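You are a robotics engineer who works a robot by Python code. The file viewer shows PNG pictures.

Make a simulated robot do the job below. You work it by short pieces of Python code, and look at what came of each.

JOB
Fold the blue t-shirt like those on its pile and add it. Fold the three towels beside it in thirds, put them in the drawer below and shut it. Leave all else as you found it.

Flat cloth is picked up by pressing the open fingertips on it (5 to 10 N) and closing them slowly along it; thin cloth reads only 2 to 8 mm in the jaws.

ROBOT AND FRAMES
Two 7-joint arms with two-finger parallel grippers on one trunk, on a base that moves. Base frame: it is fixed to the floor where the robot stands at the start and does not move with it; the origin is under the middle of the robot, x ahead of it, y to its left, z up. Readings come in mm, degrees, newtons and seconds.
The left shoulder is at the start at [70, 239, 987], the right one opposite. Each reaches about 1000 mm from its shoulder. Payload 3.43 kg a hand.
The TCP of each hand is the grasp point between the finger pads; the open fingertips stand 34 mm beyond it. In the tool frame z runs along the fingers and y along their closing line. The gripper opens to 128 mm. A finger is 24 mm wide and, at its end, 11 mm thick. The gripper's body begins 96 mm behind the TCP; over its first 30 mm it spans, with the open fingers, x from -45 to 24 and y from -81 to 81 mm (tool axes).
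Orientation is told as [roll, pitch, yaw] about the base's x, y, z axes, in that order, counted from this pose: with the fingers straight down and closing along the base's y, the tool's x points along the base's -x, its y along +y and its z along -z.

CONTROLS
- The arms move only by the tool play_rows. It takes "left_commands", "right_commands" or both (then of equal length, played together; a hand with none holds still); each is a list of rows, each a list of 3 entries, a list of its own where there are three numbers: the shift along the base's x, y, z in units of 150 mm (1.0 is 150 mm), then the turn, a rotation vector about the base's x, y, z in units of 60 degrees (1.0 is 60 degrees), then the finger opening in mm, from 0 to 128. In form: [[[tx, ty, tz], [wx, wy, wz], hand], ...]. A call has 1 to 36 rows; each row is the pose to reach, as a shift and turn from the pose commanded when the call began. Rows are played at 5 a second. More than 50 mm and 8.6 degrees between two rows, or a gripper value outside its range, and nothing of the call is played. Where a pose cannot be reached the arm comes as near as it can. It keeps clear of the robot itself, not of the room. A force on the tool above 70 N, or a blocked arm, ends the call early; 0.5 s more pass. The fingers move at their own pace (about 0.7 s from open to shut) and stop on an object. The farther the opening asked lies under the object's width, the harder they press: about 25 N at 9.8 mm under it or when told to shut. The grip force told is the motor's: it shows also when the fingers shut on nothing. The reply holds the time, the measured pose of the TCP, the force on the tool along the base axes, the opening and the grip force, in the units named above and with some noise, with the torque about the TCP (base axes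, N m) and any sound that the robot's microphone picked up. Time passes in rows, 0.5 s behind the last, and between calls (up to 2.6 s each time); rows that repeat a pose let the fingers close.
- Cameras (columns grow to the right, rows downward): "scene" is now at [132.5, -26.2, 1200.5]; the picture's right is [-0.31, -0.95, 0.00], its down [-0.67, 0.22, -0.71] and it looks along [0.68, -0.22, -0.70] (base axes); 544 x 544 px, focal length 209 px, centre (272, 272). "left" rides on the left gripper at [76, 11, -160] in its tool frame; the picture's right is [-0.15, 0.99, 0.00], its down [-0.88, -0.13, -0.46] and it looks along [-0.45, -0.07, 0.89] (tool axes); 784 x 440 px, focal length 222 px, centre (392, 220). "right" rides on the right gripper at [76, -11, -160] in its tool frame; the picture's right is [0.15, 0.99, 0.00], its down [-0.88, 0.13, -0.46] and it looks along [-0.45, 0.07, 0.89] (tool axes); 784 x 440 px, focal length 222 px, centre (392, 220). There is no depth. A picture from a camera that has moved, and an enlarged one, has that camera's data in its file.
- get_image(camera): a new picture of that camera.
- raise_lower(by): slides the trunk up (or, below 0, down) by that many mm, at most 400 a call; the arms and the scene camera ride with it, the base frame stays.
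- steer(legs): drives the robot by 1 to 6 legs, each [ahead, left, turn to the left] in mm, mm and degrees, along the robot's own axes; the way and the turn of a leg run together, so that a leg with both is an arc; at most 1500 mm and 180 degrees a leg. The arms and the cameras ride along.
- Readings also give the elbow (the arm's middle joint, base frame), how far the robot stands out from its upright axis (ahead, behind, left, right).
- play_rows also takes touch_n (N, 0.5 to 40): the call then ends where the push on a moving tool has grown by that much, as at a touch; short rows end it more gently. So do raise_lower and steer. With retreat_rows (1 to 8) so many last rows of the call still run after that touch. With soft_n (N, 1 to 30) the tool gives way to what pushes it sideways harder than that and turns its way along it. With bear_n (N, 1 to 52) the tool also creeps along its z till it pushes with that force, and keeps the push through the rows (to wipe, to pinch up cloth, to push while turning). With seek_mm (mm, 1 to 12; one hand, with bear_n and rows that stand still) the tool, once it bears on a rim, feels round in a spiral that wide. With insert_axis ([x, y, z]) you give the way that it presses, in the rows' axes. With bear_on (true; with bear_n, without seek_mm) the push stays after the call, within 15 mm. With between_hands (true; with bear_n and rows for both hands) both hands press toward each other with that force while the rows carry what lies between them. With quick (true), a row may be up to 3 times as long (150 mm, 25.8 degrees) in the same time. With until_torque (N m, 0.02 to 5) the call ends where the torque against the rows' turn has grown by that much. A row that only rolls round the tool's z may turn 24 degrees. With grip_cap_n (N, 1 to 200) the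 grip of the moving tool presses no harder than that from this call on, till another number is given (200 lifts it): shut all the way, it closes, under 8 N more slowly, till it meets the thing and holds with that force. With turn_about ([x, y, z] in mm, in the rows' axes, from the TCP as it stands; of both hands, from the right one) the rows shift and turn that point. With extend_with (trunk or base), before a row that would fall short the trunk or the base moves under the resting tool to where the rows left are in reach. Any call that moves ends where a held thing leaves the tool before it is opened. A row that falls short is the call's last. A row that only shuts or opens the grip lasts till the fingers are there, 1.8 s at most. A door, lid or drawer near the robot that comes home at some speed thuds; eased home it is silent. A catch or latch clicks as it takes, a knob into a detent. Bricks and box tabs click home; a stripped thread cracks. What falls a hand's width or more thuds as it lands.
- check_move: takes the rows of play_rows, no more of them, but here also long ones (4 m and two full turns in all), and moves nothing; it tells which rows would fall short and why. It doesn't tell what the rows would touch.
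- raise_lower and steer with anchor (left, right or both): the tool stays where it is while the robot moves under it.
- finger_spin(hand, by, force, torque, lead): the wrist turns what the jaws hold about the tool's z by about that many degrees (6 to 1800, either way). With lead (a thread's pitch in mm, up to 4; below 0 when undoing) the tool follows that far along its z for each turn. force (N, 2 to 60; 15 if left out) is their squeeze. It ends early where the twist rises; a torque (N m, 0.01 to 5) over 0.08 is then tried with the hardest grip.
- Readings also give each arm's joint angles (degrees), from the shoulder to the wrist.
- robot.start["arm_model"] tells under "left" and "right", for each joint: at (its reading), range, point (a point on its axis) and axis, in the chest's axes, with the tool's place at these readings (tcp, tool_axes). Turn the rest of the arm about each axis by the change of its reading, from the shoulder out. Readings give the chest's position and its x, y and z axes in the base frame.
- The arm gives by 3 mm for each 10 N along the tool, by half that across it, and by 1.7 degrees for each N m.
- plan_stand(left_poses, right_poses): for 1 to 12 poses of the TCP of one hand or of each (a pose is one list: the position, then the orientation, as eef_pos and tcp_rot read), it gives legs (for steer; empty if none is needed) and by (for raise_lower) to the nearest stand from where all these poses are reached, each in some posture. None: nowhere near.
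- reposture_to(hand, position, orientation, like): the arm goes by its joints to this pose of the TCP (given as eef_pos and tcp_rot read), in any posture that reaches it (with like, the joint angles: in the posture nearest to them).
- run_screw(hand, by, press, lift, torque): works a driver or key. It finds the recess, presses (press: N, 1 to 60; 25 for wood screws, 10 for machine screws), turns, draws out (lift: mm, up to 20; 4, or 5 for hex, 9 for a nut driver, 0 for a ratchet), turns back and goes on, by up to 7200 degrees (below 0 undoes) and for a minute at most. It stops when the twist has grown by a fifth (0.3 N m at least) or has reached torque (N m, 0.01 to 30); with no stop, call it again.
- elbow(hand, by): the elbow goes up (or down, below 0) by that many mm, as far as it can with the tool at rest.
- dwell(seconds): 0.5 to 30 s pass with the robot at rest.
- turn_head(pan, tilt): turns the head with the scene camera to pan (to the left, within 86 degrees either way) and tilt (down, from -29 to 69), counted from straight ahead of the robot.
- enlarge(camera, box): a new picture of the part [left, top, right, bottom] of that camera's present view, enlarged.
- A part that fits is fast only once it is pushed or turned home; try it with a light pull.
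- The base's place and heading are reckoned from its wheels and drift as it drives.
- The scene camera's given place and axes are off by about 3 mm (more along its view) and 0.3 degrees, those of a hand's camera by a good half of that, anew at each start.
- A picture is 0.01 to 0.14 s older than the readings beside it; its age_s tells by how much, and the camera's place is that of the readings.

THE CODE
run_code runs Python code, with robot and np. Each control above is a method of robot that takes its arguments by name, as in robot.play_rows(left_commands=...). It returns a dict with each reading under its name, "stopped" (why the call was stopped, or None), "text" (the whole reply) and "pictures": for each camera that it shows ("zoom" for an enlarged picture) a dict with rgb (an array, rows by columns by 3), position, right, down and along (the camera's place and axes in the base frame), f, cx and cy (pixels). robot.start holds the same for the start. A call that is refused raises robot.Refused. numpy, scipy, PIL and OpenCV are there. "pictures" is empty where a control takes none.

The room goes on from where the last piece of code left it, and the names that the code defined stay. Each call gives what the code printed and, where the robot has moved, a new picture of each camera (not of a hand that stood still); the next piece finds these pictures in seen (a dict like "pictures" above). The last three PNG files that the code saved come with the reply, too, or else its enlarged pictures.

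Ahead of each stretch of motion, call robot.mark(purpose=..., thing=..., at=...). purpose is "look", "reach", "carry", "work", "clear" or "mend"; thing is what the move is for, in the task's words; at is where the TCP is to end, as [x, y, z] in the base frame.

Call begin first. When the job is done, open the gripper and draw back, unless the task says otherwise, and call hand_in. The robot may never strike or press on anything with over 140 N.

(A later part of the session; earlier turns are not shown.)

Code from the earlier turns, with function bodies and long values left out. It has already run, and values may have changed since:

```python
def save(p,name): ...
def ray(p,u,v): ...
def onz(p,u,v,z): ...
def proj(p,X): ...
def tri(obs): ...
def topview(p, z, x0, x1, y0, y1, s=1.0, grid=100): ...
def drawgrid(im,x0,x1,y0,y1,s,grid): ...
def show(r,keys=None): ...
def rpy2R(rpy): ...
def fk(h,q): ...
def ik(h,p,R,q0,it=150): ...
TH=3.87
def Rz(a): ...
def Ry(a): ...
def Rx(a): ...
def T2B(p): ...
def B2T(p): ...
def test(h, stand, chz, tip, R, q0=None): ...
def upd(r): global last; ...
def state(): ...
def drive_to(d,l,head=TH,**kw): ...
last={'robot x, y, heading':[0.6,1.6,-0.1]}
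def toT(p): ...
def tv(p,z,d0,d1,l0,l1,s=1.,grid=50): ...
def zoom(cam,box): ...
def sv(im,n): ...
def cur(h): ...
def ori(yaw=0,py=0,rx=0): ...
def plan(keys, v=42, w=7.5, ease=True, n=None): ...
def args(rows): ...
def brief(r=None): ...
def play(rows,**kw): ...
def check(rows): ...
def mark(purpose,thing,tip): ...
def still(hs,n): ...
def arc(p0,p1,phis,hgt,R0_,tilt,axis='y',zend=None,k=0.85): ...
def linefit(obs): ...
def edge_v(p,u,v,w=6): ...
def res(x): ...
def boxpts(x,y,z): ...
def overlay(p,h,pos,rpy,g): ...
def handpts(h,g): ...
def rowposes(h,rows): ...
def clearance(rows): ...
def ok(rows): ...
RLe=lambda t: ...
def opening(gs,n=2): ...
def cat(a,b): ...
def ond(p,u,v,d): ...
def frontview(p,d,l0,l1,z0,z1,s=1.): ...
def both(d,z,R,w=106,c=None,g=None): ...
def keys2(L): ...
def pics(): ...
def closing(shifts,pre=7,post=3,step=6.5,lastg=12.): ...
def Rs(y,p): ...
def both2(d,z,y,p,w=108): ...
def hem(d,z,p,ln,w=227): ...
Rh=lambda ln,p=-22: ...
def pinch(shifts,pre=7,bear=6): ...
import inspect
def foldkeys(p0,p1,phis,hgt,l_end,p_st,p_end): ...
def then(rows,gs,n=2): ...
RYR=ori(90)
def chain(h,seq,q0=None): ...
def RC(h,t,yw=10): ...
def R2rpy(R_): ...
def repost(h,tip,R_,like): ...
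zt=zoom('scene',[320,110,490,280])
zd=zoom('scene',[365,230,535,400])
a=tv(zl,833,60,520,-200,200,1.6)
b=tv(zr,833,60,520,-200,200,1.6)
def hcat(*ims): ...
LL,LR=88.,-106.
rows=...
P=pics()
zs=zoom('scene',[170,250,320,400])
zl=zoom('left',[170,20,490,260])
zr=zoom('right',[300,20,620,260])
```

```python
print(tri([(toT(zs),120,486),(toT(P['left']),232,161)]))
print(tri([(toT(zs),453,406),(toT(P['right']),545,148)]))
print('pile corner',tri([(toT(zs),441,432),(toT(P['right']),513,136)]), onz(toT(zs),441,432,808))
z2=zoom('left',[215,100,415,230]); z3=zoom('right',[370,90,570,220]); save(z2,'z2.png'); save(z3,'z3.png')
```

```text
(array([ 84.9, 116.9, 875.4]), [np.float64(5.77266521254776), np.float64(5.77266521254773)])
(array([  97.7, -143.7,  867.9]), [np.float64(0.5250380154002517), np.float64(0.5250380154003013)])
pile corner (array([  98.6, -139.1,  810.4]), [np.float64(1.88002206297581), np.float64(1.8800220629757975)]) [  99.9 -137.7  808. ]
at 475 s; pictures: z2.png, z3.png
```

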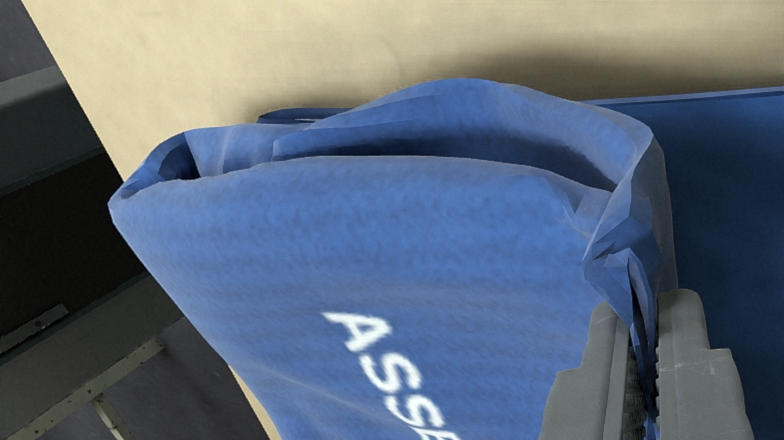

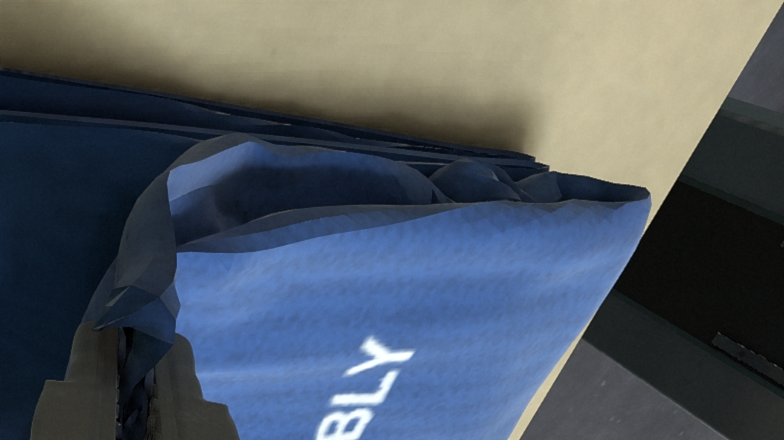

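```python
rows=plan({'left':[([372,LL+1,878],RC('left',22)),([400,LL+1,852],RC('left',25))],
           'right':[([362,LR+1,877],RC('right',22)),([390,LR+1,852],RC('right',25))]},v=20)
if ok(rows): r=play(rows)
P=pics()
zs=zoom('scene',[170,250,320,400]); save(zs,'zs.png')
sv(tv(zs,860,40,520,-200,200,1.8),'top.png')
```

```text
7 rows: every row is in reach
  left max d 556.0 min z 845.0 body min z 927.0 post [np.float64(57.0)]
  right max d 546.0 min z 845.0 body min z 927.0 post [np.float64(215.0)]
t 480.2 stopped None chest z 1289.5 base [-274.3  -13.6] -0.7
  left tip [399.6  89.2 853.8] rpy [-25.7  -9.2 -85.7] F [-3.  -0.3  3.7] open 5.9 gf 24.7 q [71, 11, -78, 41, 93, -98, -58]
  right tip [ 389.2 -104.4  853.5] rpy [25.5 -9.5 85.7] F [-2.   0.7  2.8] open 8.6 gf 12.1 q [71, 10, -79, 43, 94, -97, -56]
   left joints allow a turn about the tool's z of : [110.0, -230.0]
   right joints allow a turn about the tool's z of : [230.0, -110.0]
   stops so far : 1
at 483 s; pictures: scene, right, left, zs.png, top.png
```

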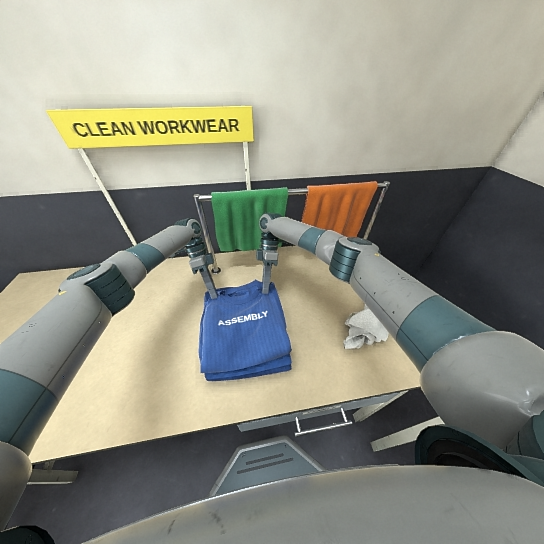

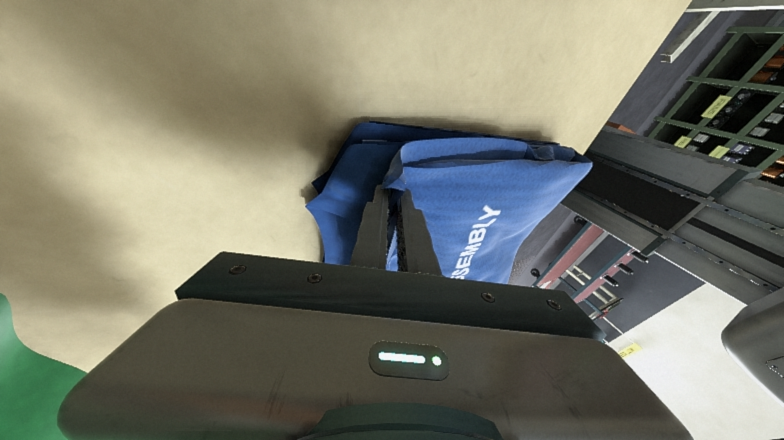

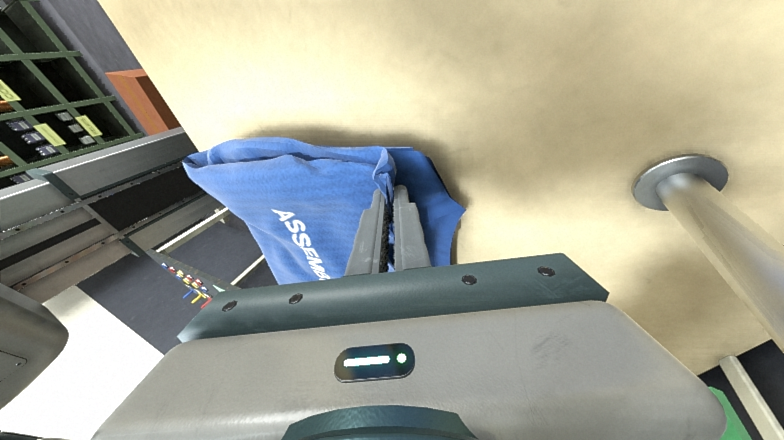

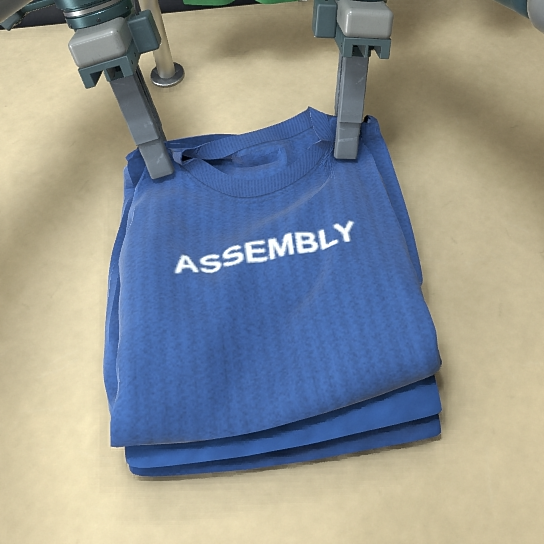

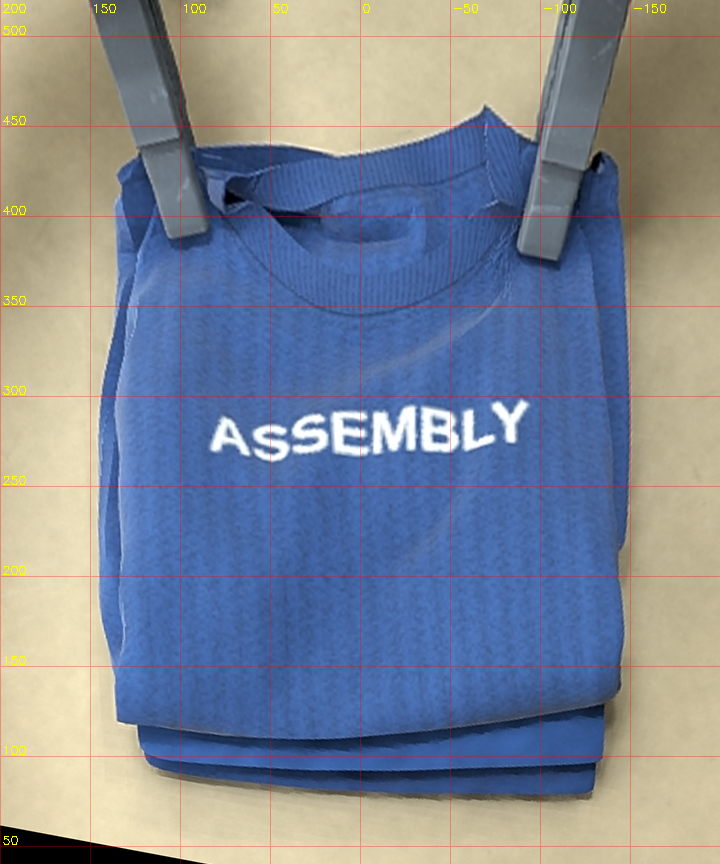

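```python
mark('clear','blue t-shirt',[445,-8,920])
pl,pr=cur('left')[0],cur('right')[0]
k=lambda h,p:[(p+[1,0,7],RC(h,25),24),(p+[14,0,20],RC(h,22),26),(p+[42,0,32],RC(h,14),26),(p+[52,0,62],RC(h,8),26)]
rows=plan({'left':k('left',pl),'right':k('right',pr)},v=12,w=4)
rows['left'][0][2]=rows['right'][0][2]=20.
if ok(rows): r=play(rows)
P=pics()
zs=zoom('scene',[170,250,320,400]); save(zs,'zs.png')
sv(tv(zs,860,40,520,-200,200,1.8),'top.png')
```

```text
9 rows: every row is in reach
  left max d 566.0 min z 849.0 body min z 930.0 post [np.float64(56.0)]
  right max d 556.0 min z 849.0 body min z 930.0 post [np.float64(207.0)]
t 486.2 stopped None chest z 1288.9 base [-274.2  -13.6] -0.7
  left tip [452.9  89.6 914.1] rpy [ -8.2 -10.  -88.6] F [-0.  -0.3 -0.2] open 25.0 gf 0.1 q [76, 19, -79, 59, 88, -88, -50]
  right tip [ 442.7 -104.7  914.3] rpy [ 8.  -9.6 88.3] F [-0.3  0.6 -0.9] open 25.4 gf 0.0 q [77, 17, -80, 61, 88, -88, -47]
   left joints allow a turn about the tool's z of : [120.0, -220.0]
   right joints allow a turn about the tool's z of : [220.0, -120.0]
   stops so far : 1
at 486 s; pictures: scene, right, left, zs.png, top.png
```

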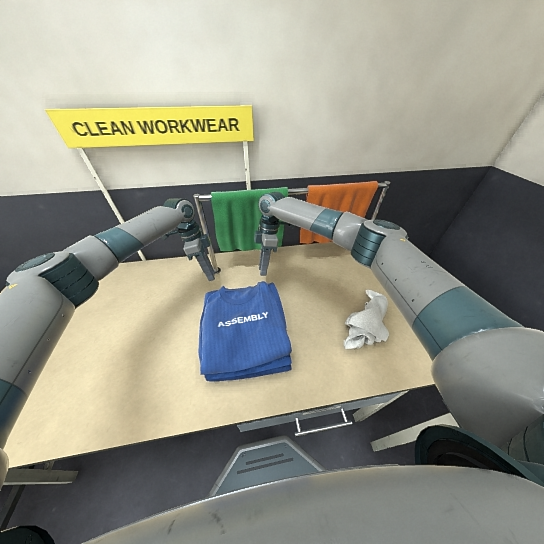

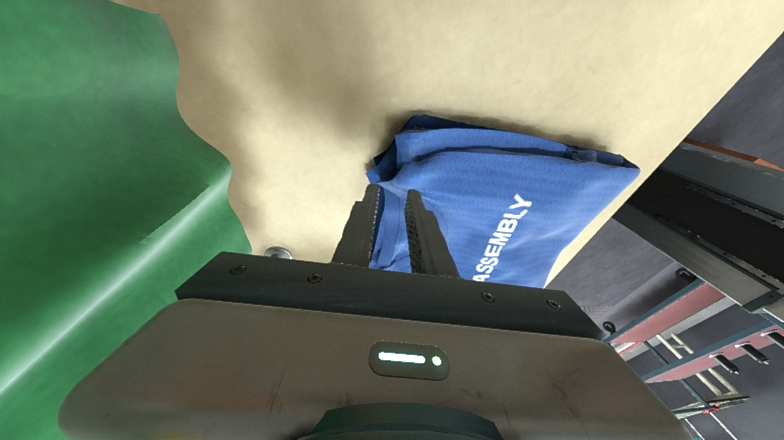

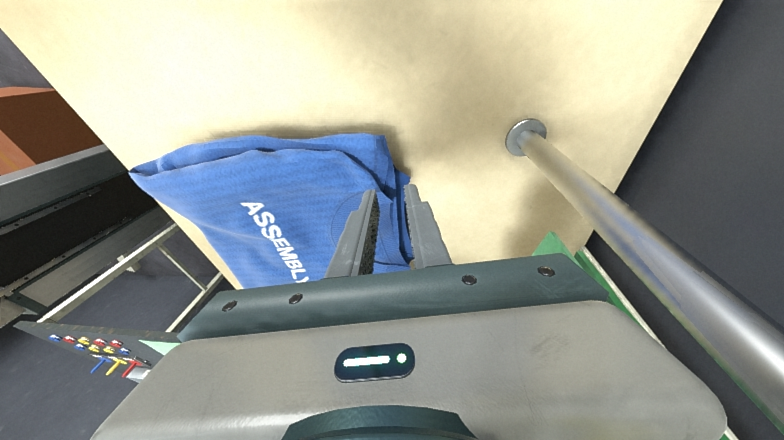

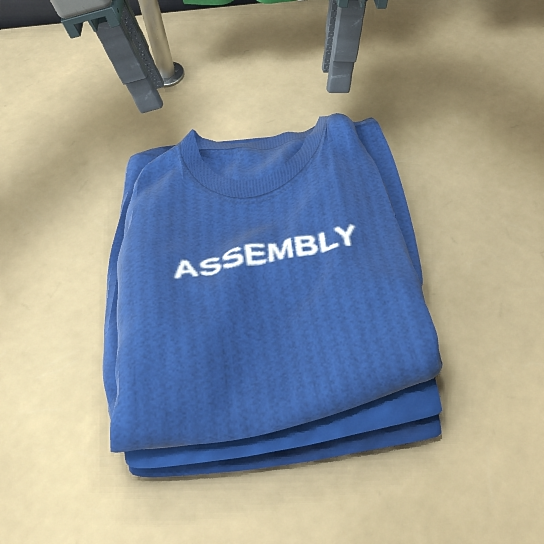

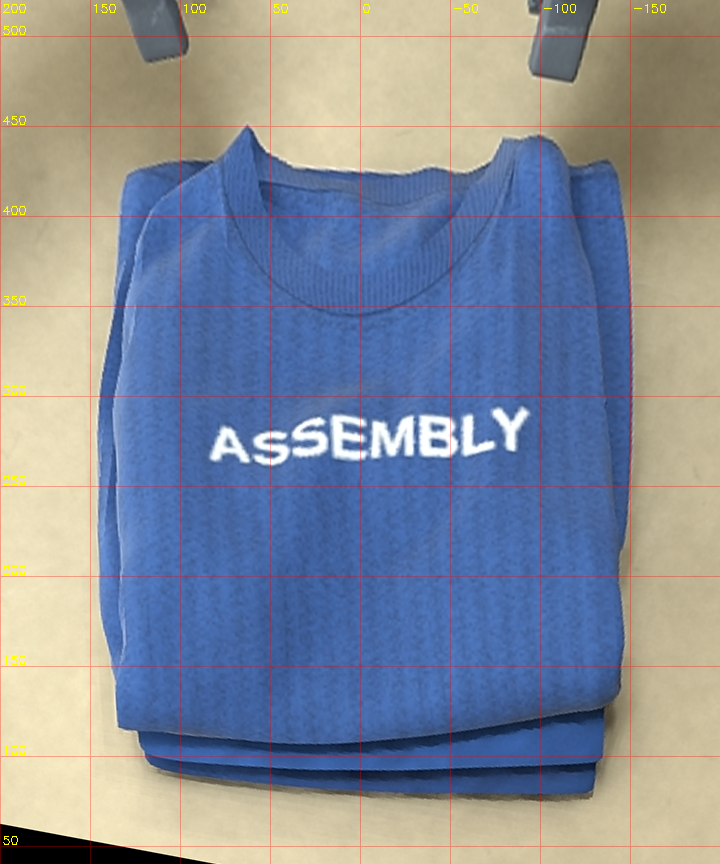

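```python
zl=zoom('left',[120,110,440,290]); zr=zoom('right',[340,100,660,280])
ims=[]
for zz in (860,872,884):
    ims.append(np.vstack([np.array(tv(zl,zz,230,320,-110,110,2,25)),np.array(tv(zr,zz,230,320,-110,110,2,25)),np.array(tv(zs,zz,230,320,-110,110,2,25))]))
sv(hcat(*ims),'top.png')
save(zl,'zl.png'); save(zr,'zr.png')
```

```text
at 486 s; pictures: top.png, zl.png, zr.png
```

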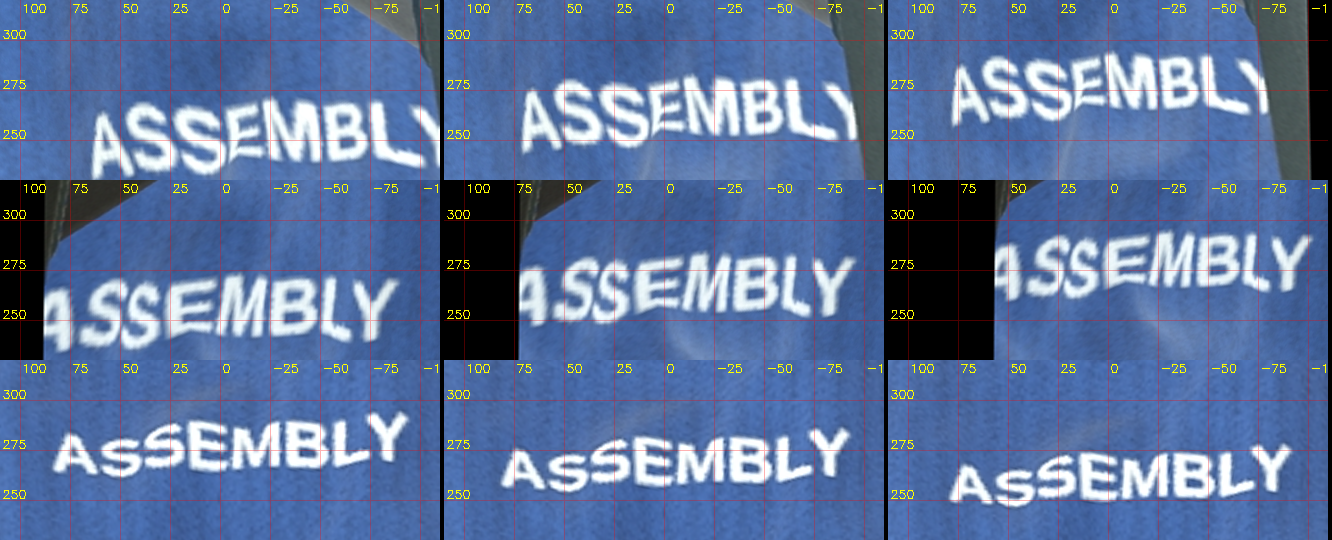

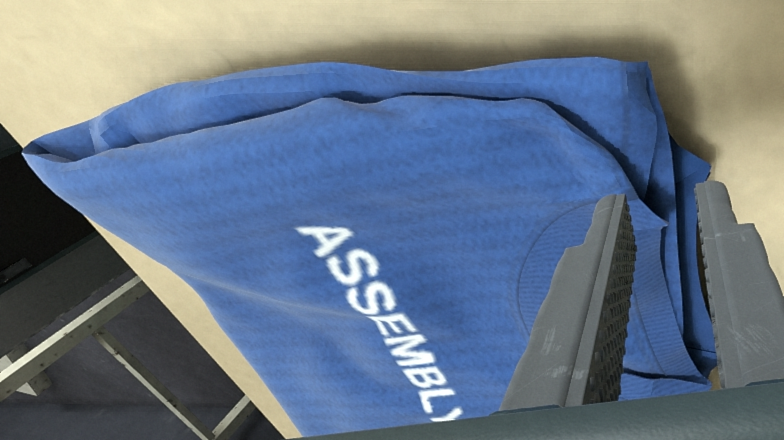

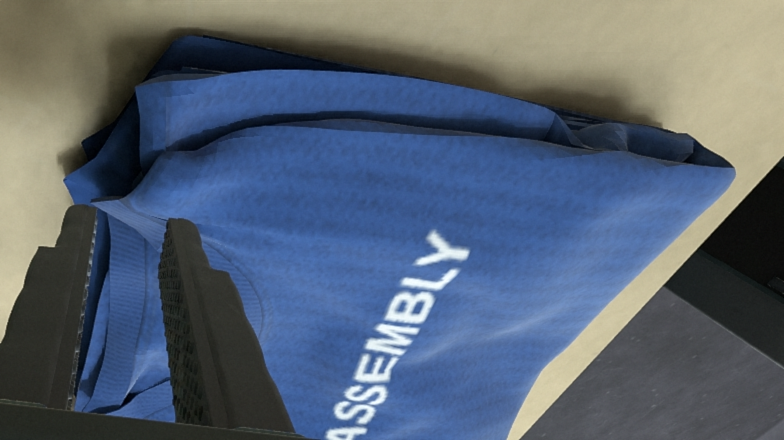

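```python
z1=zoom('left',[500,180,784,440]); save(z1,'z1.png')
z2=zoom('scene',[185,165,305,285]); save(z2,'z2.png')
z3=zoom('scene',[285,160,405,280]); save(z3,'z3.png')
```

```text
at 486 s; pictures: z1.png, z2.png, z3.png
```

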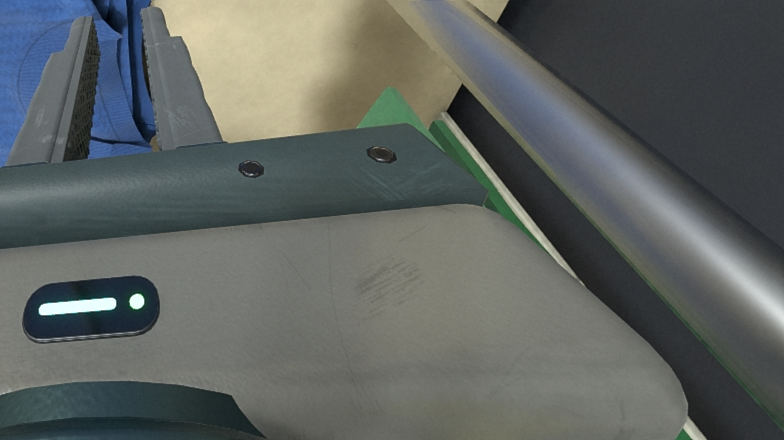

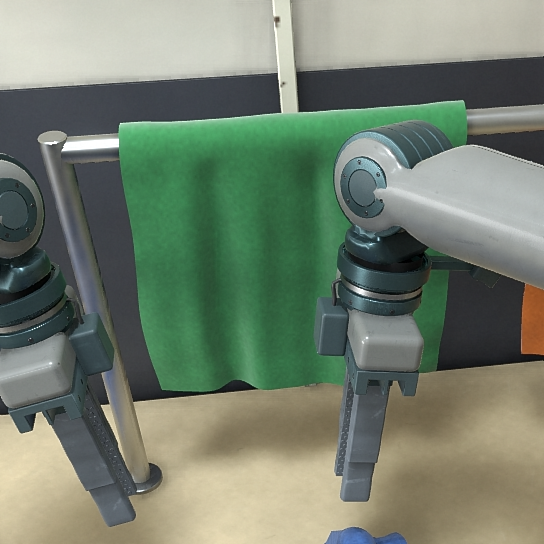

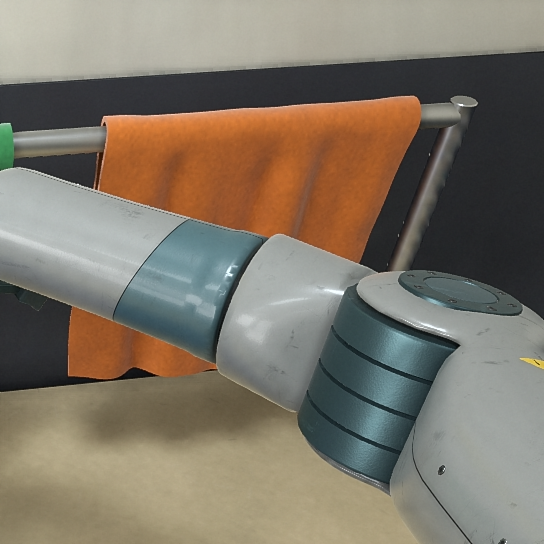

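```python
z4=zoom('scene',[320,275,410,365]); save(z4,'z4.png')
z5=zoom('scene',[225,330,425,530]); save(z5,'z5.png')
sv(frontview(zt,598,-620,160,780,1240,1.4),'front.png')
```

```text
at 486 s; pictures: z4.png, z5.png, front.png
```

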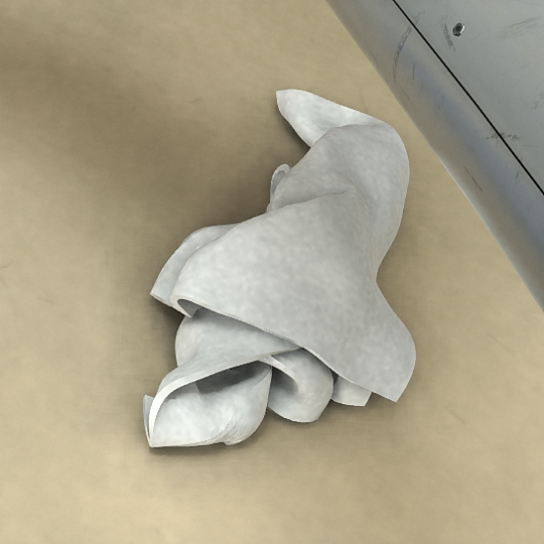

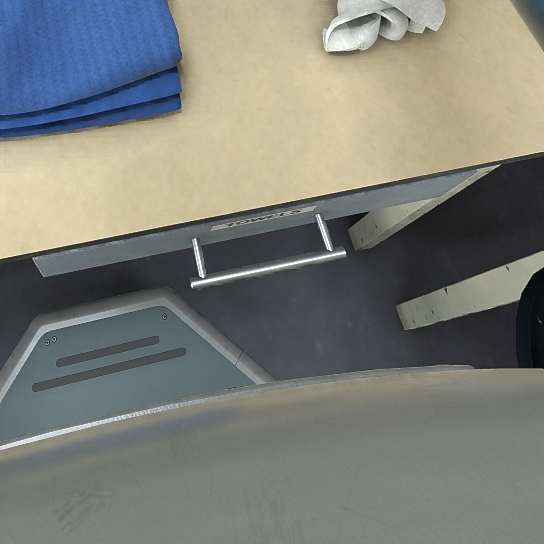

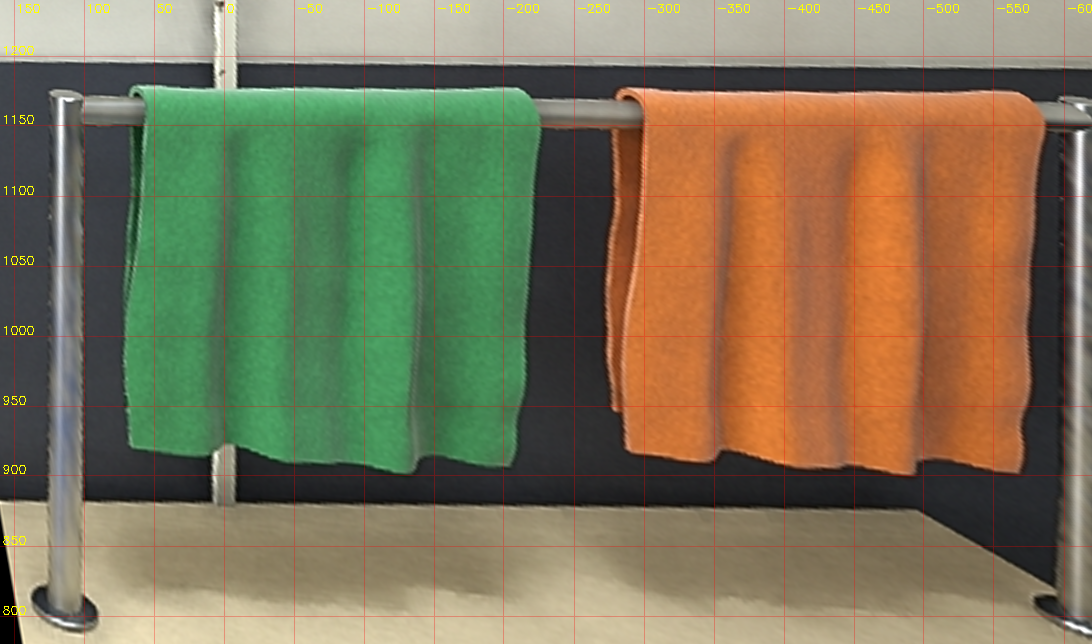

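```python
def t2(a,ua,b,ub,name=''):
    p,e=tri([(toT(a),*ua),(toT(b),*ub)]); print(name,p.round(1),np.round(e[0],1)); return p
t2(zd,(191,295),z5,(192,284),'bar left'); t2(zd,(312,277),z5,(345,252),'bar right')
t2(zd,(181,271),z5,(196,239),'stud left'); t2(zd,(277,255),z5,(319,214),'stud right')
t2(zd,(48,306),z5,(43,276),'panel bottom left'); t2(zd,(360,256),z5,(444,192),'panel bottom right?')
t2(zd,(270,130),z5,(326,52),'white corner')
t2(zt,(62,161),z2,(53,137),'post top L'); t2(zt,(482,139),z3,(464,102),'post top R'); t2(zt,(17,372),z2,(143,478),'post foot L')
t2(zt,(55,312),z2,(161,389),'green front left'); t2(zt,(195,306),z2,(437,370),'green front right')
t2(zt,(238,297),z3,(68,376),'orange front left'); t2(zt,(95,155),z2,(120,124),'green top left'); t2(zt,(262,147),z2,(464,102),'green top right')
t2(zt,(303,144),z3,(104,117),'orange top left'); t2(zt,(461,136),z3,(417,97),'orange top right')
print('side table leg foot',onz(toT(z5),404,330,0),onz(toT(z5),398,305,20),'table leg',onz(toT(z5),357,250,0), 'base front', onz(toT(z5),165,290,200))
print(last['stands out'])
```

```text
bar left [ -50.6 -117.2  706.4] 2.3
bar right [ -55.8 -296.5  710.7] 1.4
stud left [ -11.1 -133.6  701.8] 1.6
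stud right [ -13.5 -284.2  704.7] 2.5
panel bottom left [ -6.8  49.2 656.3] 1.0
panel bottom right? [ -10.4 -473.2  647.9] 4.3
white corner [ 135.1 -335.1  802. ] 2.1
post top L [ 621.7  102.2 1164.2] 0.3
post top R [ 625.6 -649.4 1154.8] 2.1
post foot L [621.7 102.4 788.5] 1.4
green front left [606.4  61.6 917.3] 1.5
green front right [ 600.  -209.9  906.9] 1.9
orange front left [ 606.1 -298.3  912.3] 3.2
green top left [ 622.9   49.4 1169.6] 0.4
green top right [ 615.8 -228.2 1168.7] 0.3
orange top left [ 630.  -313.  1163.8] 0.8
orange top right [ 620.8 -597.3 1163.9] 1.1
side table leg foot [-128.9 -596.4    0. ] [ -91.2 -596.9   20. ] table leg [  11.6 -564.7    0. ] base front [   0.2 -124.3  200. ]
[820.0, 300.0, 430.0, 410.0]
at 486 s; pictures: none, as the robot has not moved
```

```python
def Rf(f,xup):
    f=np.array(f,float); f/=np.linalg.norm(f); x=np.array(xup,float); x=x-f*(x@f); x/=np.linalg.norm(x)
    return np.c_[x,np.cross(f,x),f]
def Rside(h,al,be):
    s=-1 if h=='left' else 1
    a,b=np.radians([al,be]); return Rf([np.cos(a)*np.cos(b),s*np.sin(a)*np.cos(b),-np.sin(b)],[0,0,1])
for sd in (-600,-660):
    chain('right',[((sd,-40),1289,[-52,-207,830],Ry(-10)@RYR),((sd,-40),1289,[-52,-207,685],Ry(-10)@RYR),((sd,-40),1289,[-200,-207,685],Ry(-10)@RYR),((sd,-40),1289,[-360,-207,685],Ry(-10)@RYR)])
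for chz in (1289,1200):
  st=(-320,-75)
  print('green',chz)
  chain('left',[(st,chz,[450,90,950],RC('left',0)),(st,chz,[450,90,950],Ry(-30)@Rx(-20)@ori(-45)),(st,chz,[607,38,930],Rside('left',45,25))])
  chain('left',[(st,chz,[450,90,950],RC('left',0)),(st,chz,[450,90,950],Ry(-30)@Rx(-20)@ori(-135)),(st,chz,[450,90,950],Ry(-30)@Rx(-40)@ori(-180)),(st,chz,[607,38,930],Rside('left',45,25))])
```

```text
right (-600, -40) 1289 [-52, -207, 830] [ 66.  39. -91. 114.  57. -81. -12.] 0.0 0.0 [-206. -524. 1148.]
   right (-600, -40) 1289 [-52, -207, 685] [ 55.  35. -95.  99.  46. -69. -15.] 0.0 0.0 [-226. -495. 1075.]
   right (-600, -40) 1289 [-200, -207, 685] [ 47.  40. -99. 120.  31. -77.   1.] 0.0 0.0 [-278. -530. 1048.]
   right (-600, -40) 1289 [-360, -207, 685] [  33.   41. -107.  134.   12.  -89.   13.] 0.0 0.0 [-346. -536.  999.]
   right (-660, -40) 1289 [-52, -207, 830] [ 68.  36. -89. 103.  60. -78. -20.] 0.0 0.0 [-250. -504. 1154.]
   right (-660, -40) 1289 [-52, -207, 685] [ 57.  31. -93.  88.  52. -66. -24.] 0.0 0.0 [-267. -471. 1080.]
   right (-660, -40) 1289 [-200, -207, 685] [ 50.  38. -97. 112.  38. -74.  -6.] 0.1 0.0 [-318. -519. 1060.]
   right (-660, -40) 1289 [-360, -207, 685] [  39.   41. -103.  130.   20.  -85.    9.] 0.0 0.0 [-379. -537. 1018.]
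green 1289
   left (-320, -75) 1289 [450, 90, 950] [ 79.  22. -78.  58.  86. -85. -56.] 0.0 0.0 [ 153.  299. 1218.]
   left (-320, -75) 1289 [450, 90, 950] [ 66.  39. -71.  91.  64. -59.   0.] 0.0 0.0 [  77.  414. 1159.]
   left (-320, -75) 1289 [607, 38, 930] [  77.   23. -111.   48.    9.   19. -100.] 0.0 0.0 [ 144.  307. 1190.]
   left (-320, -75) 1289 [450, 90, 950] [ 79.  22. -78.  58.  86. -85. -56.] 0.0 0.0 [ 153.  299. 1218.]
   left (-320, -75) 1289 [450, 90, 950] [ 71.  40. -79.  91.  66. -55. -87.] 0.1 0.0 [  82.  419. 1184.]
   left (-320, -75) 1289 [450, 90, 950] [  66.   43.  -74.   82.   98.  -43. -167.] 0.0 0.0 [  58.  437. 1161.]
   left (-320, -75) 1289 [607, 38, 930] [  86.   17. -141.   48.   61.   26. -127.] 0.0 0.0 [ 164.  273. 1238.]
green 1200
   left (-320, -75) 1200 [450, 90, 950] [ 85.  23. -77.  59.  89. -92. -54.] 0.0 0.0 [ 158.  302. 1177.]
   left (-320, -75) 1200 [450, 90, 950] [ 74.  40. -70.  94.  69. -66.   1.] 0.0 0.0 [  88.  419. 1116.]
   left (-320, -75) 1200 [607, 38, 930] [  93.   24. -129.   58.   37.   17. -111.] 0.3 0.0 [ 153.  317. 1200.]
   left (-320, -75) 1200 [450, 90, 950] [ 85.  23. -77.  59.  89. -92. -54.] 0.0 0.0 [ 158.  302. 1177.]
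   left (-320, -75) 1200 [450, 90, 950] [ 77.  41. -75.  94.  71. -63. -87.] 0.0 0.0 [  88.  423. 1133.]
   left (-320, -75) 1200 [450, 90, 950] [  71.   45.  -70.   86.   97.  -51. -160.] 0.0 0.0 [  62.  446. 1105.]
   left (-320, -75) 1200 [607, 38, 930] [  97.   20. -142.   58.   60.   22. -124.] 0.0 0.0 [ 160.  295. 1224.]
at 486 s; pictures: none, as the robot has not moved
```

```python
mark('reach','drawer',[-52,-207,690])
r=drive_to(-610,-45); brief(r)
rows=plan({'right':[([20,-170,915],Ry(-4)@Rx(4)@RYR,40),([-52,-205,850],Ry(-12)@RYR,44),([-56,-207,790],Ry(-12)@RYR,44)]},v=38)
if ok(rows): r=play(rows)
P=pics()
zs=zoom('scene',[240,300,370,430]); save(zs,'zs.png')
```

```text
t 489.2 stopped None chest z 1288.9 base [-607.6  -45. ] -0.1
  left tip [116.1  62.  913.6] rpy [ -8.3 -10.  -88.1] F [ 0.2 -0.4 -0.1] open 25.0 gf 0.1 q [76, 19, -79, 59, 88, -88, -50]
  right tip [ 107.4 -132.7  913.5] rpy [ 8.1 -9.4 88.8] F [ 0.7  0.2 -0.7] open 25.4 gf 0.2 q [77, 17, -80, 61, 88, -88, -47]
   stops so far : 1
9 rows: every row is in reach
  right max d 189.0 min z 783.0 body min z 874.0 post [np.float64(481.0)]
t 492.0 stopped None chest z 1288.9 base [-607.5  -44.9] -0.1
  left tip [115.6  61.7 914.1] rpy [ -8.2 -10.  -88.1] F [ 0.1 -0.3  0. ] open 25.0 gf 0.0 q [76, 19, -79, 59, 88, -88, -50]
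  right tip [ -57.  -207.2  790.7] rpy [-11.9   0.1  89.8] F [-0.1  0.4  0.9] open 42.5 gf 0.0 q [63, 37, -92, 112, 51, -79, -11]
   right joints allow a turn about the tool's z of : [260.0, -190.0]
   stops so far : 1
at 492 s; pictures: scene, right, left, zs.png
```

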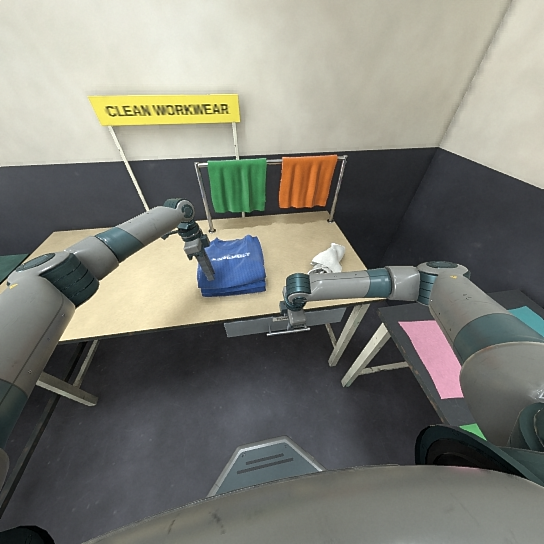

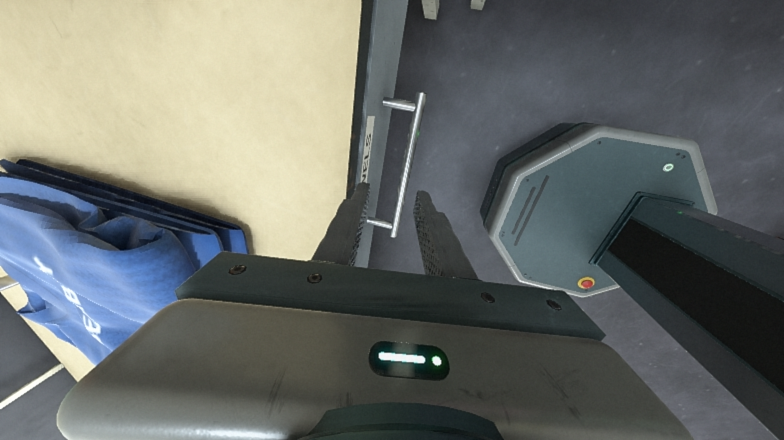

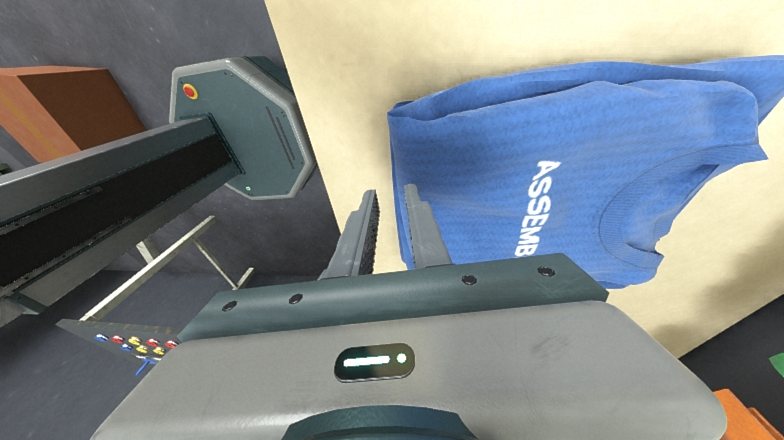

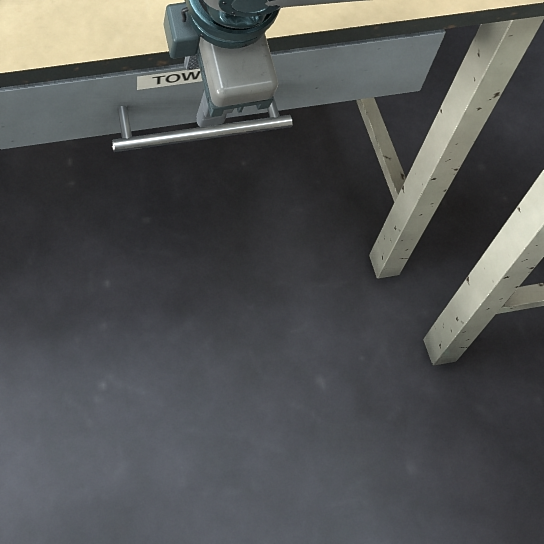

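```python
pr_=P['right']
b1=t2(pr_,(422,94),zs,(292,120),'bar -l'); b2=t2(pr_,(394,236),zs,(113,146),'bar +l')
t2(pr_,(368,222),zs,(123,106),'stud left')
print('edge',onz(toT(pr_),361,10,800.5),onz(toT(pr_),348,180,800.5))
t2(pr_,(591,262),P['left'],(209,115),'column front-left foot'); t2(pr_,(641,194),P['left'],(244,173),'column front-right foot')
t2(pr_,(586,283),P['left'],(190,91),'estop')
print('side leg',onz(toT(zs),433,364,0),onz(toT(zs),424,340,0),'table leg',onz(toT(zs),377,278,0))
```

```text
bar -l [ -59.3 -298.   714.3] 1.3
bar +l [ -54.1 -117.7  708.7] 1.9
stud left [ -15.1 -133.9  714.1] 1.6
edge [ -19.1 -335.8  800.5] [ -16.6 -219.6  800.5]
column front-left foot [-663.4   73.4  264.6] 2.0
column front-right foot [-666.6 -168.4  263.4] 2.3
estop [-688.6  156.3  261.8] 0.4
side leg [-129.6 -599.2    0. ] [ -94.3 -599.4    0. ] table leg [  10.1 -561.1    0. ]
at 492 s; pictures: none, as the robot has not moved
```

```python
Rd=Rz(1.2)@Ry(-12)@RYR
rows=plan({'right':[([-62,-207,735],Rd,31),([-52,-207,686],Rd,30)]},v=26)
rows['right'][0][2]=34.
if ok(rows):
    r=play(rows,touch_n=6)
    if r['stopped'] is None:
        r=play(opening({'right':0},2))
```

```text
6 rows: every row is in reach
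  right max d 1.0 min z 681.0 body min z 771.0 post [np.float64(668.0)]
t 496.8 stopped None chest z 1289.5 base [-607.5  -44.9] -0.1
  left tip [115.7  61.7 914. ] rpy [ -8.2 -10.  -88.1] F [-0.1 -0.1  0. ] open 25.0 gf 0.1 q [76, 19, -79, 59, 88, -88, -50]
  right tip [ -52.5 -205.7  686.2] rpy [-12.1  -0.4  91.3] F [-0.2  0.5  0.3] open 30.4 gf 0.1 q [56, 34, -96, 99, 44, -68, -14]
   right joints allow a turn about the tool's z of : [260.0, -190.0]
   stops so far : 1
t 497.6 stopped None chest z 1289.5 base [-607.5  -44.9] -0.1
  left tip [115.6  61.8 914. ] rpy [ -8.3 -10.  -88.1] F [-0.  -0.4 -0.1] open 25.0 gf 0.0 q [76, 19, -79, 59, 88, -88, -50]
  right tip [ -51.3 -205.6  686.4] rpy [-12.2  -0.6  90.5] F [2.5 1.1 0.2] open 12.5 gf 25.3 q [56, 34, -96, 99, 44, -68, -14]
   left_mean force : [-0.12, -0.28, 0.11]
   right_mean force : [1.6, 0.94, 0.21]
   right joints allow a turn about the tool's z of : [260.0, -190.0]
   stops so far : 1
at 498 s; pictures: scene, right
```

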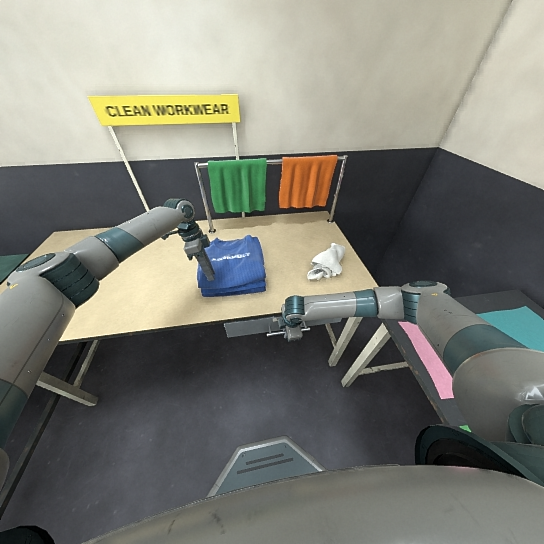

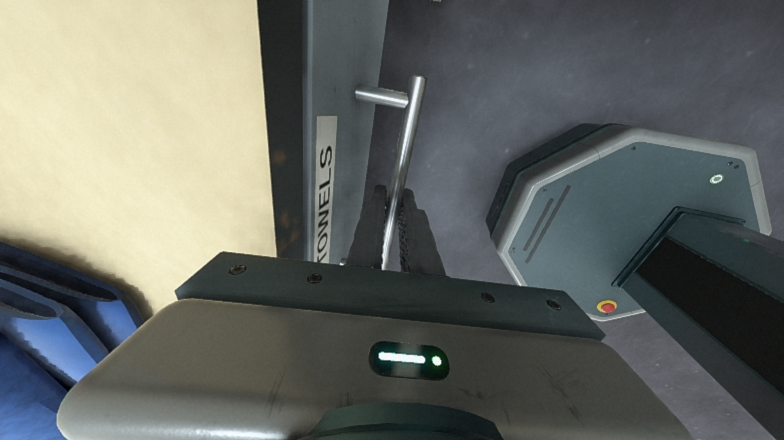

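```python
p=cur('right')[0]; tgt=p+np.array([-240,-240*-0.0,0])@np.eye(3); tgt=p+Rz(1.1)@np.array([-240.,0,0])
mark('work','drawer',tgt)
rows=plan({'right':[(p+Rz(1.1)@np.array([-20.,0,0]),None)]},n=4,ease=False)
full=plan({'right':[(tgt,None)]},n=18,ease=False)['right']
fr=np.cumsum(np.r_[2,4,7,11,16,20,22,22,22,22,22,22,18,14,9,5,2]); fr=fr/fr[-1]
rows={'right':[[(np.array(full[-1][0])*f).tolist(),[0,0,0],0.] for f in fr]}
if ok(rows): r=play(rows,soft_n=8)
print(r['text'][-600:])
P=pics()
zs=zoom('scene',[200,280,400,480]); save(zs,'zs.png')
```

```text
17 rows: every row is in reach
  right max d -1.0 min z 684.0 body min z 775.0 post [np.float64(670.0)]
t 501.6 stopped None chest z 1289.5 base [-607.5  -45. ] -0.1
  left tip [116.4  62.1 913.3] rpy [ -8.3 -10.  -88.1] F [-0.3 -0.4  0.3] open 25.0 gf 0.1 q [76, 19, -79, 59, 88, -88, -50]
  right tip [-283.8 -200.2  686.9] rpy [-13.2  -0.7  87.6] F [17.5  6.5  0. ] open 12.1 gf 25.1 q [38, 39, -101, 129, 17, -87, 10]
   right joints allow a turn about the tool's z of : [250.0, -220.0]
   stops so far : 1
 91.5]
right_ft_force: [17.0, 7.7, 0.0]
right_wrist_torque: [-0.15, -0.12, 0.57]
right_gripper_width: 12.1
right_grip_force: 25.1
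right_joint angles: [37.9, 39.2, -100.8, 129.0, 17.2, -86.7, 10.1]
right_elbow: [348.0, -555.0, 1008.0]
right joints allow a turn about the tool's z of: [250.0, -220.0]
trunk travel left (down, up): [-769.0, 171.0]
robot x, y, heading: [37.5, -85.9, 3.8]
stands out: [820.0, 300.0, 430.0, 560.0]
chest position: [43.3, -87.9, 1289.5]
chest axes: [[0.9979, 0.0652, -0.0059], [-0.0652, 0.9979, -0.0001], [0.0059, 0.0005, 1.0]]
head pan, tilt: [-10.0, 44.9]
stops so far: 1
at 502 s; pictures: scene, right, zs.png
```

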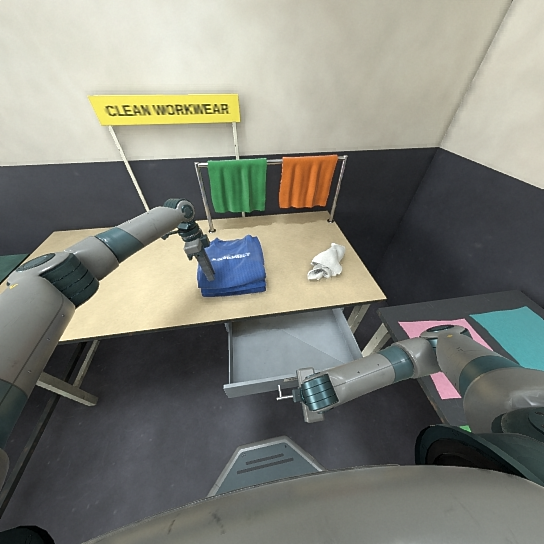

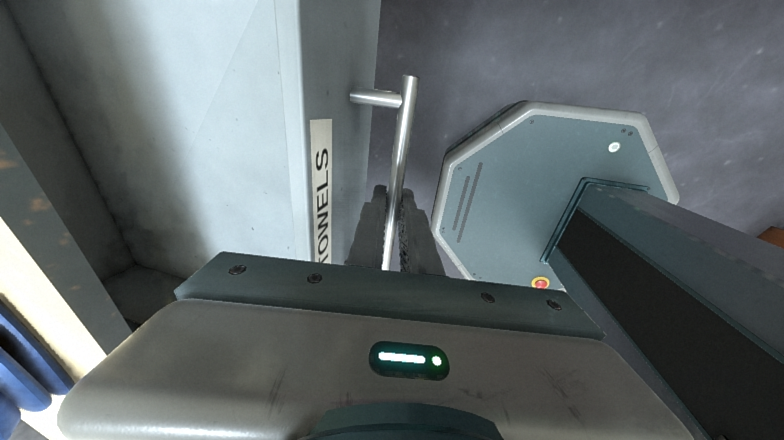

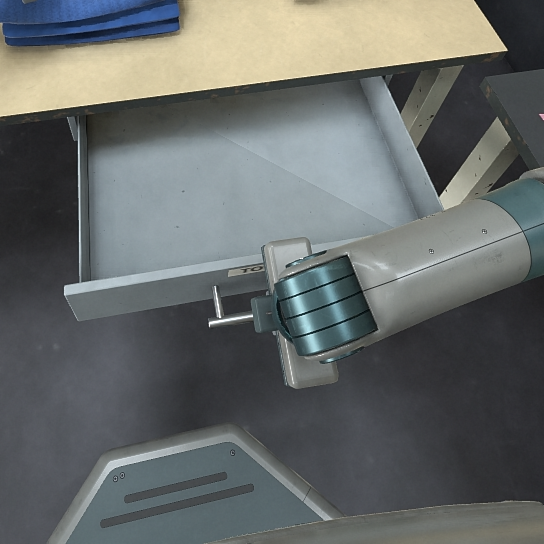

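```python
za=zoom('scene',[40,280,220,380]); zb=zoom('scene',[215,260,395,440])
import cv2
def edgepts(p,us,v0,v1):
    im=p['rgb'].astype(float); out=[]
    for u in us:
        col=im[v0:v1,u,0]; 
        g=col[:-3]-col[3:]; i=int(np.argmax(g*(col[:-3]>150)*(im[v0:v1-3,u,0]-im[v0:v1-3,u,2]>25)))
        out.append(onz(toT(p),u,v0+i+1.5+0.5,800.5)[:2])
    return np.array(out)
E=np.vstack([edgepts(za,range(100,520,60),100,540),edgepts(zb,range(20,500,60),100,260)]); print(E.round(1)); c=np.polyfit(E[:,1],E[:,0],1); print(c,np.degrees(c[0]))
save(zb,'zb.png'); zr=zoom('right',[0,0,400,400]); save(zr,'zr.png')
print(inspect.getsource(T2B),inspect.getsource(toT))
```

```text
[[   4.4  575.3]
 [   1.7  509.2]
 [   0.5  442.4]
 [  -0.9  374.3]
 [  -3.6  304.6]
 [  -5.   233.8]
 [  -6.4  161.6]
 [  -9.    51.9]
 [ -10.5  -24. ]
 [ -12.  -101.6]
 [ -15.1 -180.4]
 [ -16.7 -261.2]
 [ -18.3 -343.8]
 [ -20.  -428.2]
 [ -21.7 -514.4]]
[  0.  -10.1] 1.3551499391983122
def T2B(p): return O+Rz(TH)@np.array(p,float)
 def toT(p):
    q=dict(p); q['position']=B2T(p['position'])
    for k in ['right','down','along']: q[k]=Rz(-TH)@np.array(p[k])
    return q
at 502 s; pictures: zb.png, zr.png
```

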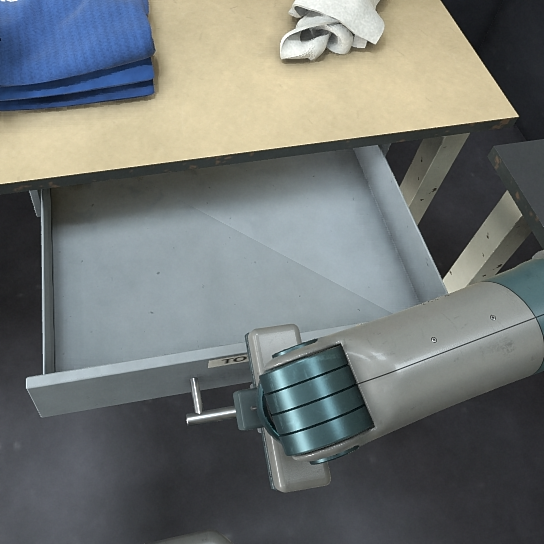

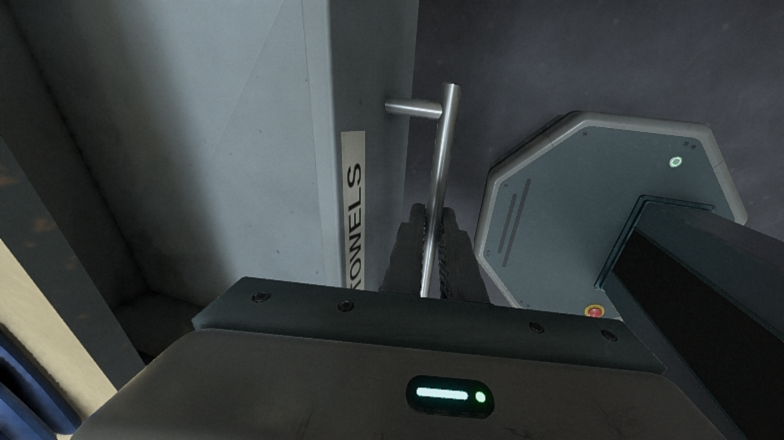

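```python
O=T2B([-11,0,0]); TH=TH-1.3
def drive_to(d,l,head=0,**kw):
    x,y,h=last['robot x, y, heading']; head=head+TH
    tgt=T2B([d,l,0]); dv=tgt-np.array([x,y,0]); dh=head-h
    v=Rz(-h-dh/2)@dv
    if abs(dh)>1e-3: v*=np.radians(dh/2)/np.sin(np.radians(dh/2))
    return upd(robot.steer(legs=[[float(v[0]),float(v[1]),float(dh)]],**kw))
brief()
print('panel top-left',ond(zb,27,389,-233),'bottom-left',ond(zb,41,417,-233), 'top-left back',onz(toT(zb),26,378,770))
for zz in (660,670,680):
    print(zz,'floor left',onz(toT(zb),52,230,zz).round(),onz(toT(zb),55,360,zz).round(),'right',onz(toT(zb),354,152,zz).round(),onz(toT(zb),418,295,zz).round(),'back',onz(toT(zr),150,290,zz).round(),onz(toT(zr),20,40,zz).round(),'front',onz(toT(zr),303,20,zz).round())
for zz in (740,750,760):
    print(zz,'wall top left',onz(toT(zb),41,195,zz).round(),onz(toT(zb),44,370,zz).round(),'right',onz(toT(zb),378,146,zz).round(),onz(toT(zb),448,292,zz).round())
t2(zb,(154,253),zr,(256,131),'speck?'); t2(zb,(160,272),zr,(258,131),'speck?')
sv(hcat(tv(zb,668,-260,150,-500,80,1.2),tv(zr,668,-260,150,-500,80,1.2)),'top.png')
```

```text
t 501.6 stopped None chest z 1289.5 base [-595.3  -58.5] 1.2
  left tip [125.9  65.  913.3] rpy [ -8.3 -10.  -86.8] F [-0.3 -0.4  0.3] open 25.0 gf 0.1 q [76, 19, -79, 59, 88, -88, -50]
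  right tip [-268.2 -206.3  686.9] rpy [-13.2  -0.7  88.9] F [17.3  6.9  0. ] open 12.1 gf 25.1 q [38, 39, -101, 129, 17, -87, 10]
   right joints allow a turn about the tool's z of : [250.0, -220.0]
   stops so far : 1
panel top-left [-233.    46.3  770.6] bottom-left [-233.    47.1  665. ] top-left back [-221.9   47.6  770. ]
660 floor left [  6.  30. 660.] [-171.   30.  660.] right [  68. -446.  660.] [-163. -450.  660.] back [197.  35. 660.] [ 200. -299.  660.] front [-141. -336.  660.]
670 floor left [  0.  29. 670.] [-175.   29.  670.] right [  61. -442.  670.] [-167. -446.  670.] back [174.  20. 670.] [ 177. -298.  670.] front [-149. -334.  670.]
680 floor left [ -5.  28. 680.] [-178.   28.  680.] right [  55. -437.  680.] [-170. -441.  680.] back [151.   5. 680.] [ 154. -298.  680.] front [-156. -331.  680.]
740 wall top left [ 16.  34. 740.] [-207.   33.  740.] right [  22. -449.  740.] [-193. -452.  740.]
750 wall top left [  9.  33. 750.] [-210.   31.  750.] right [  16. -444.  750.] [-197. -447.  750.]
760 wall top left [  3.  31. 760.] [-214.   30.  760.] right [  10. -439.  760.] [-200. -442.  760.]
speck? [  49.5 -171.3  505.6] 58.6
speck? [  -6.3 -177.   555.4] 61.5
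at 502 s; pictures: top.png
```

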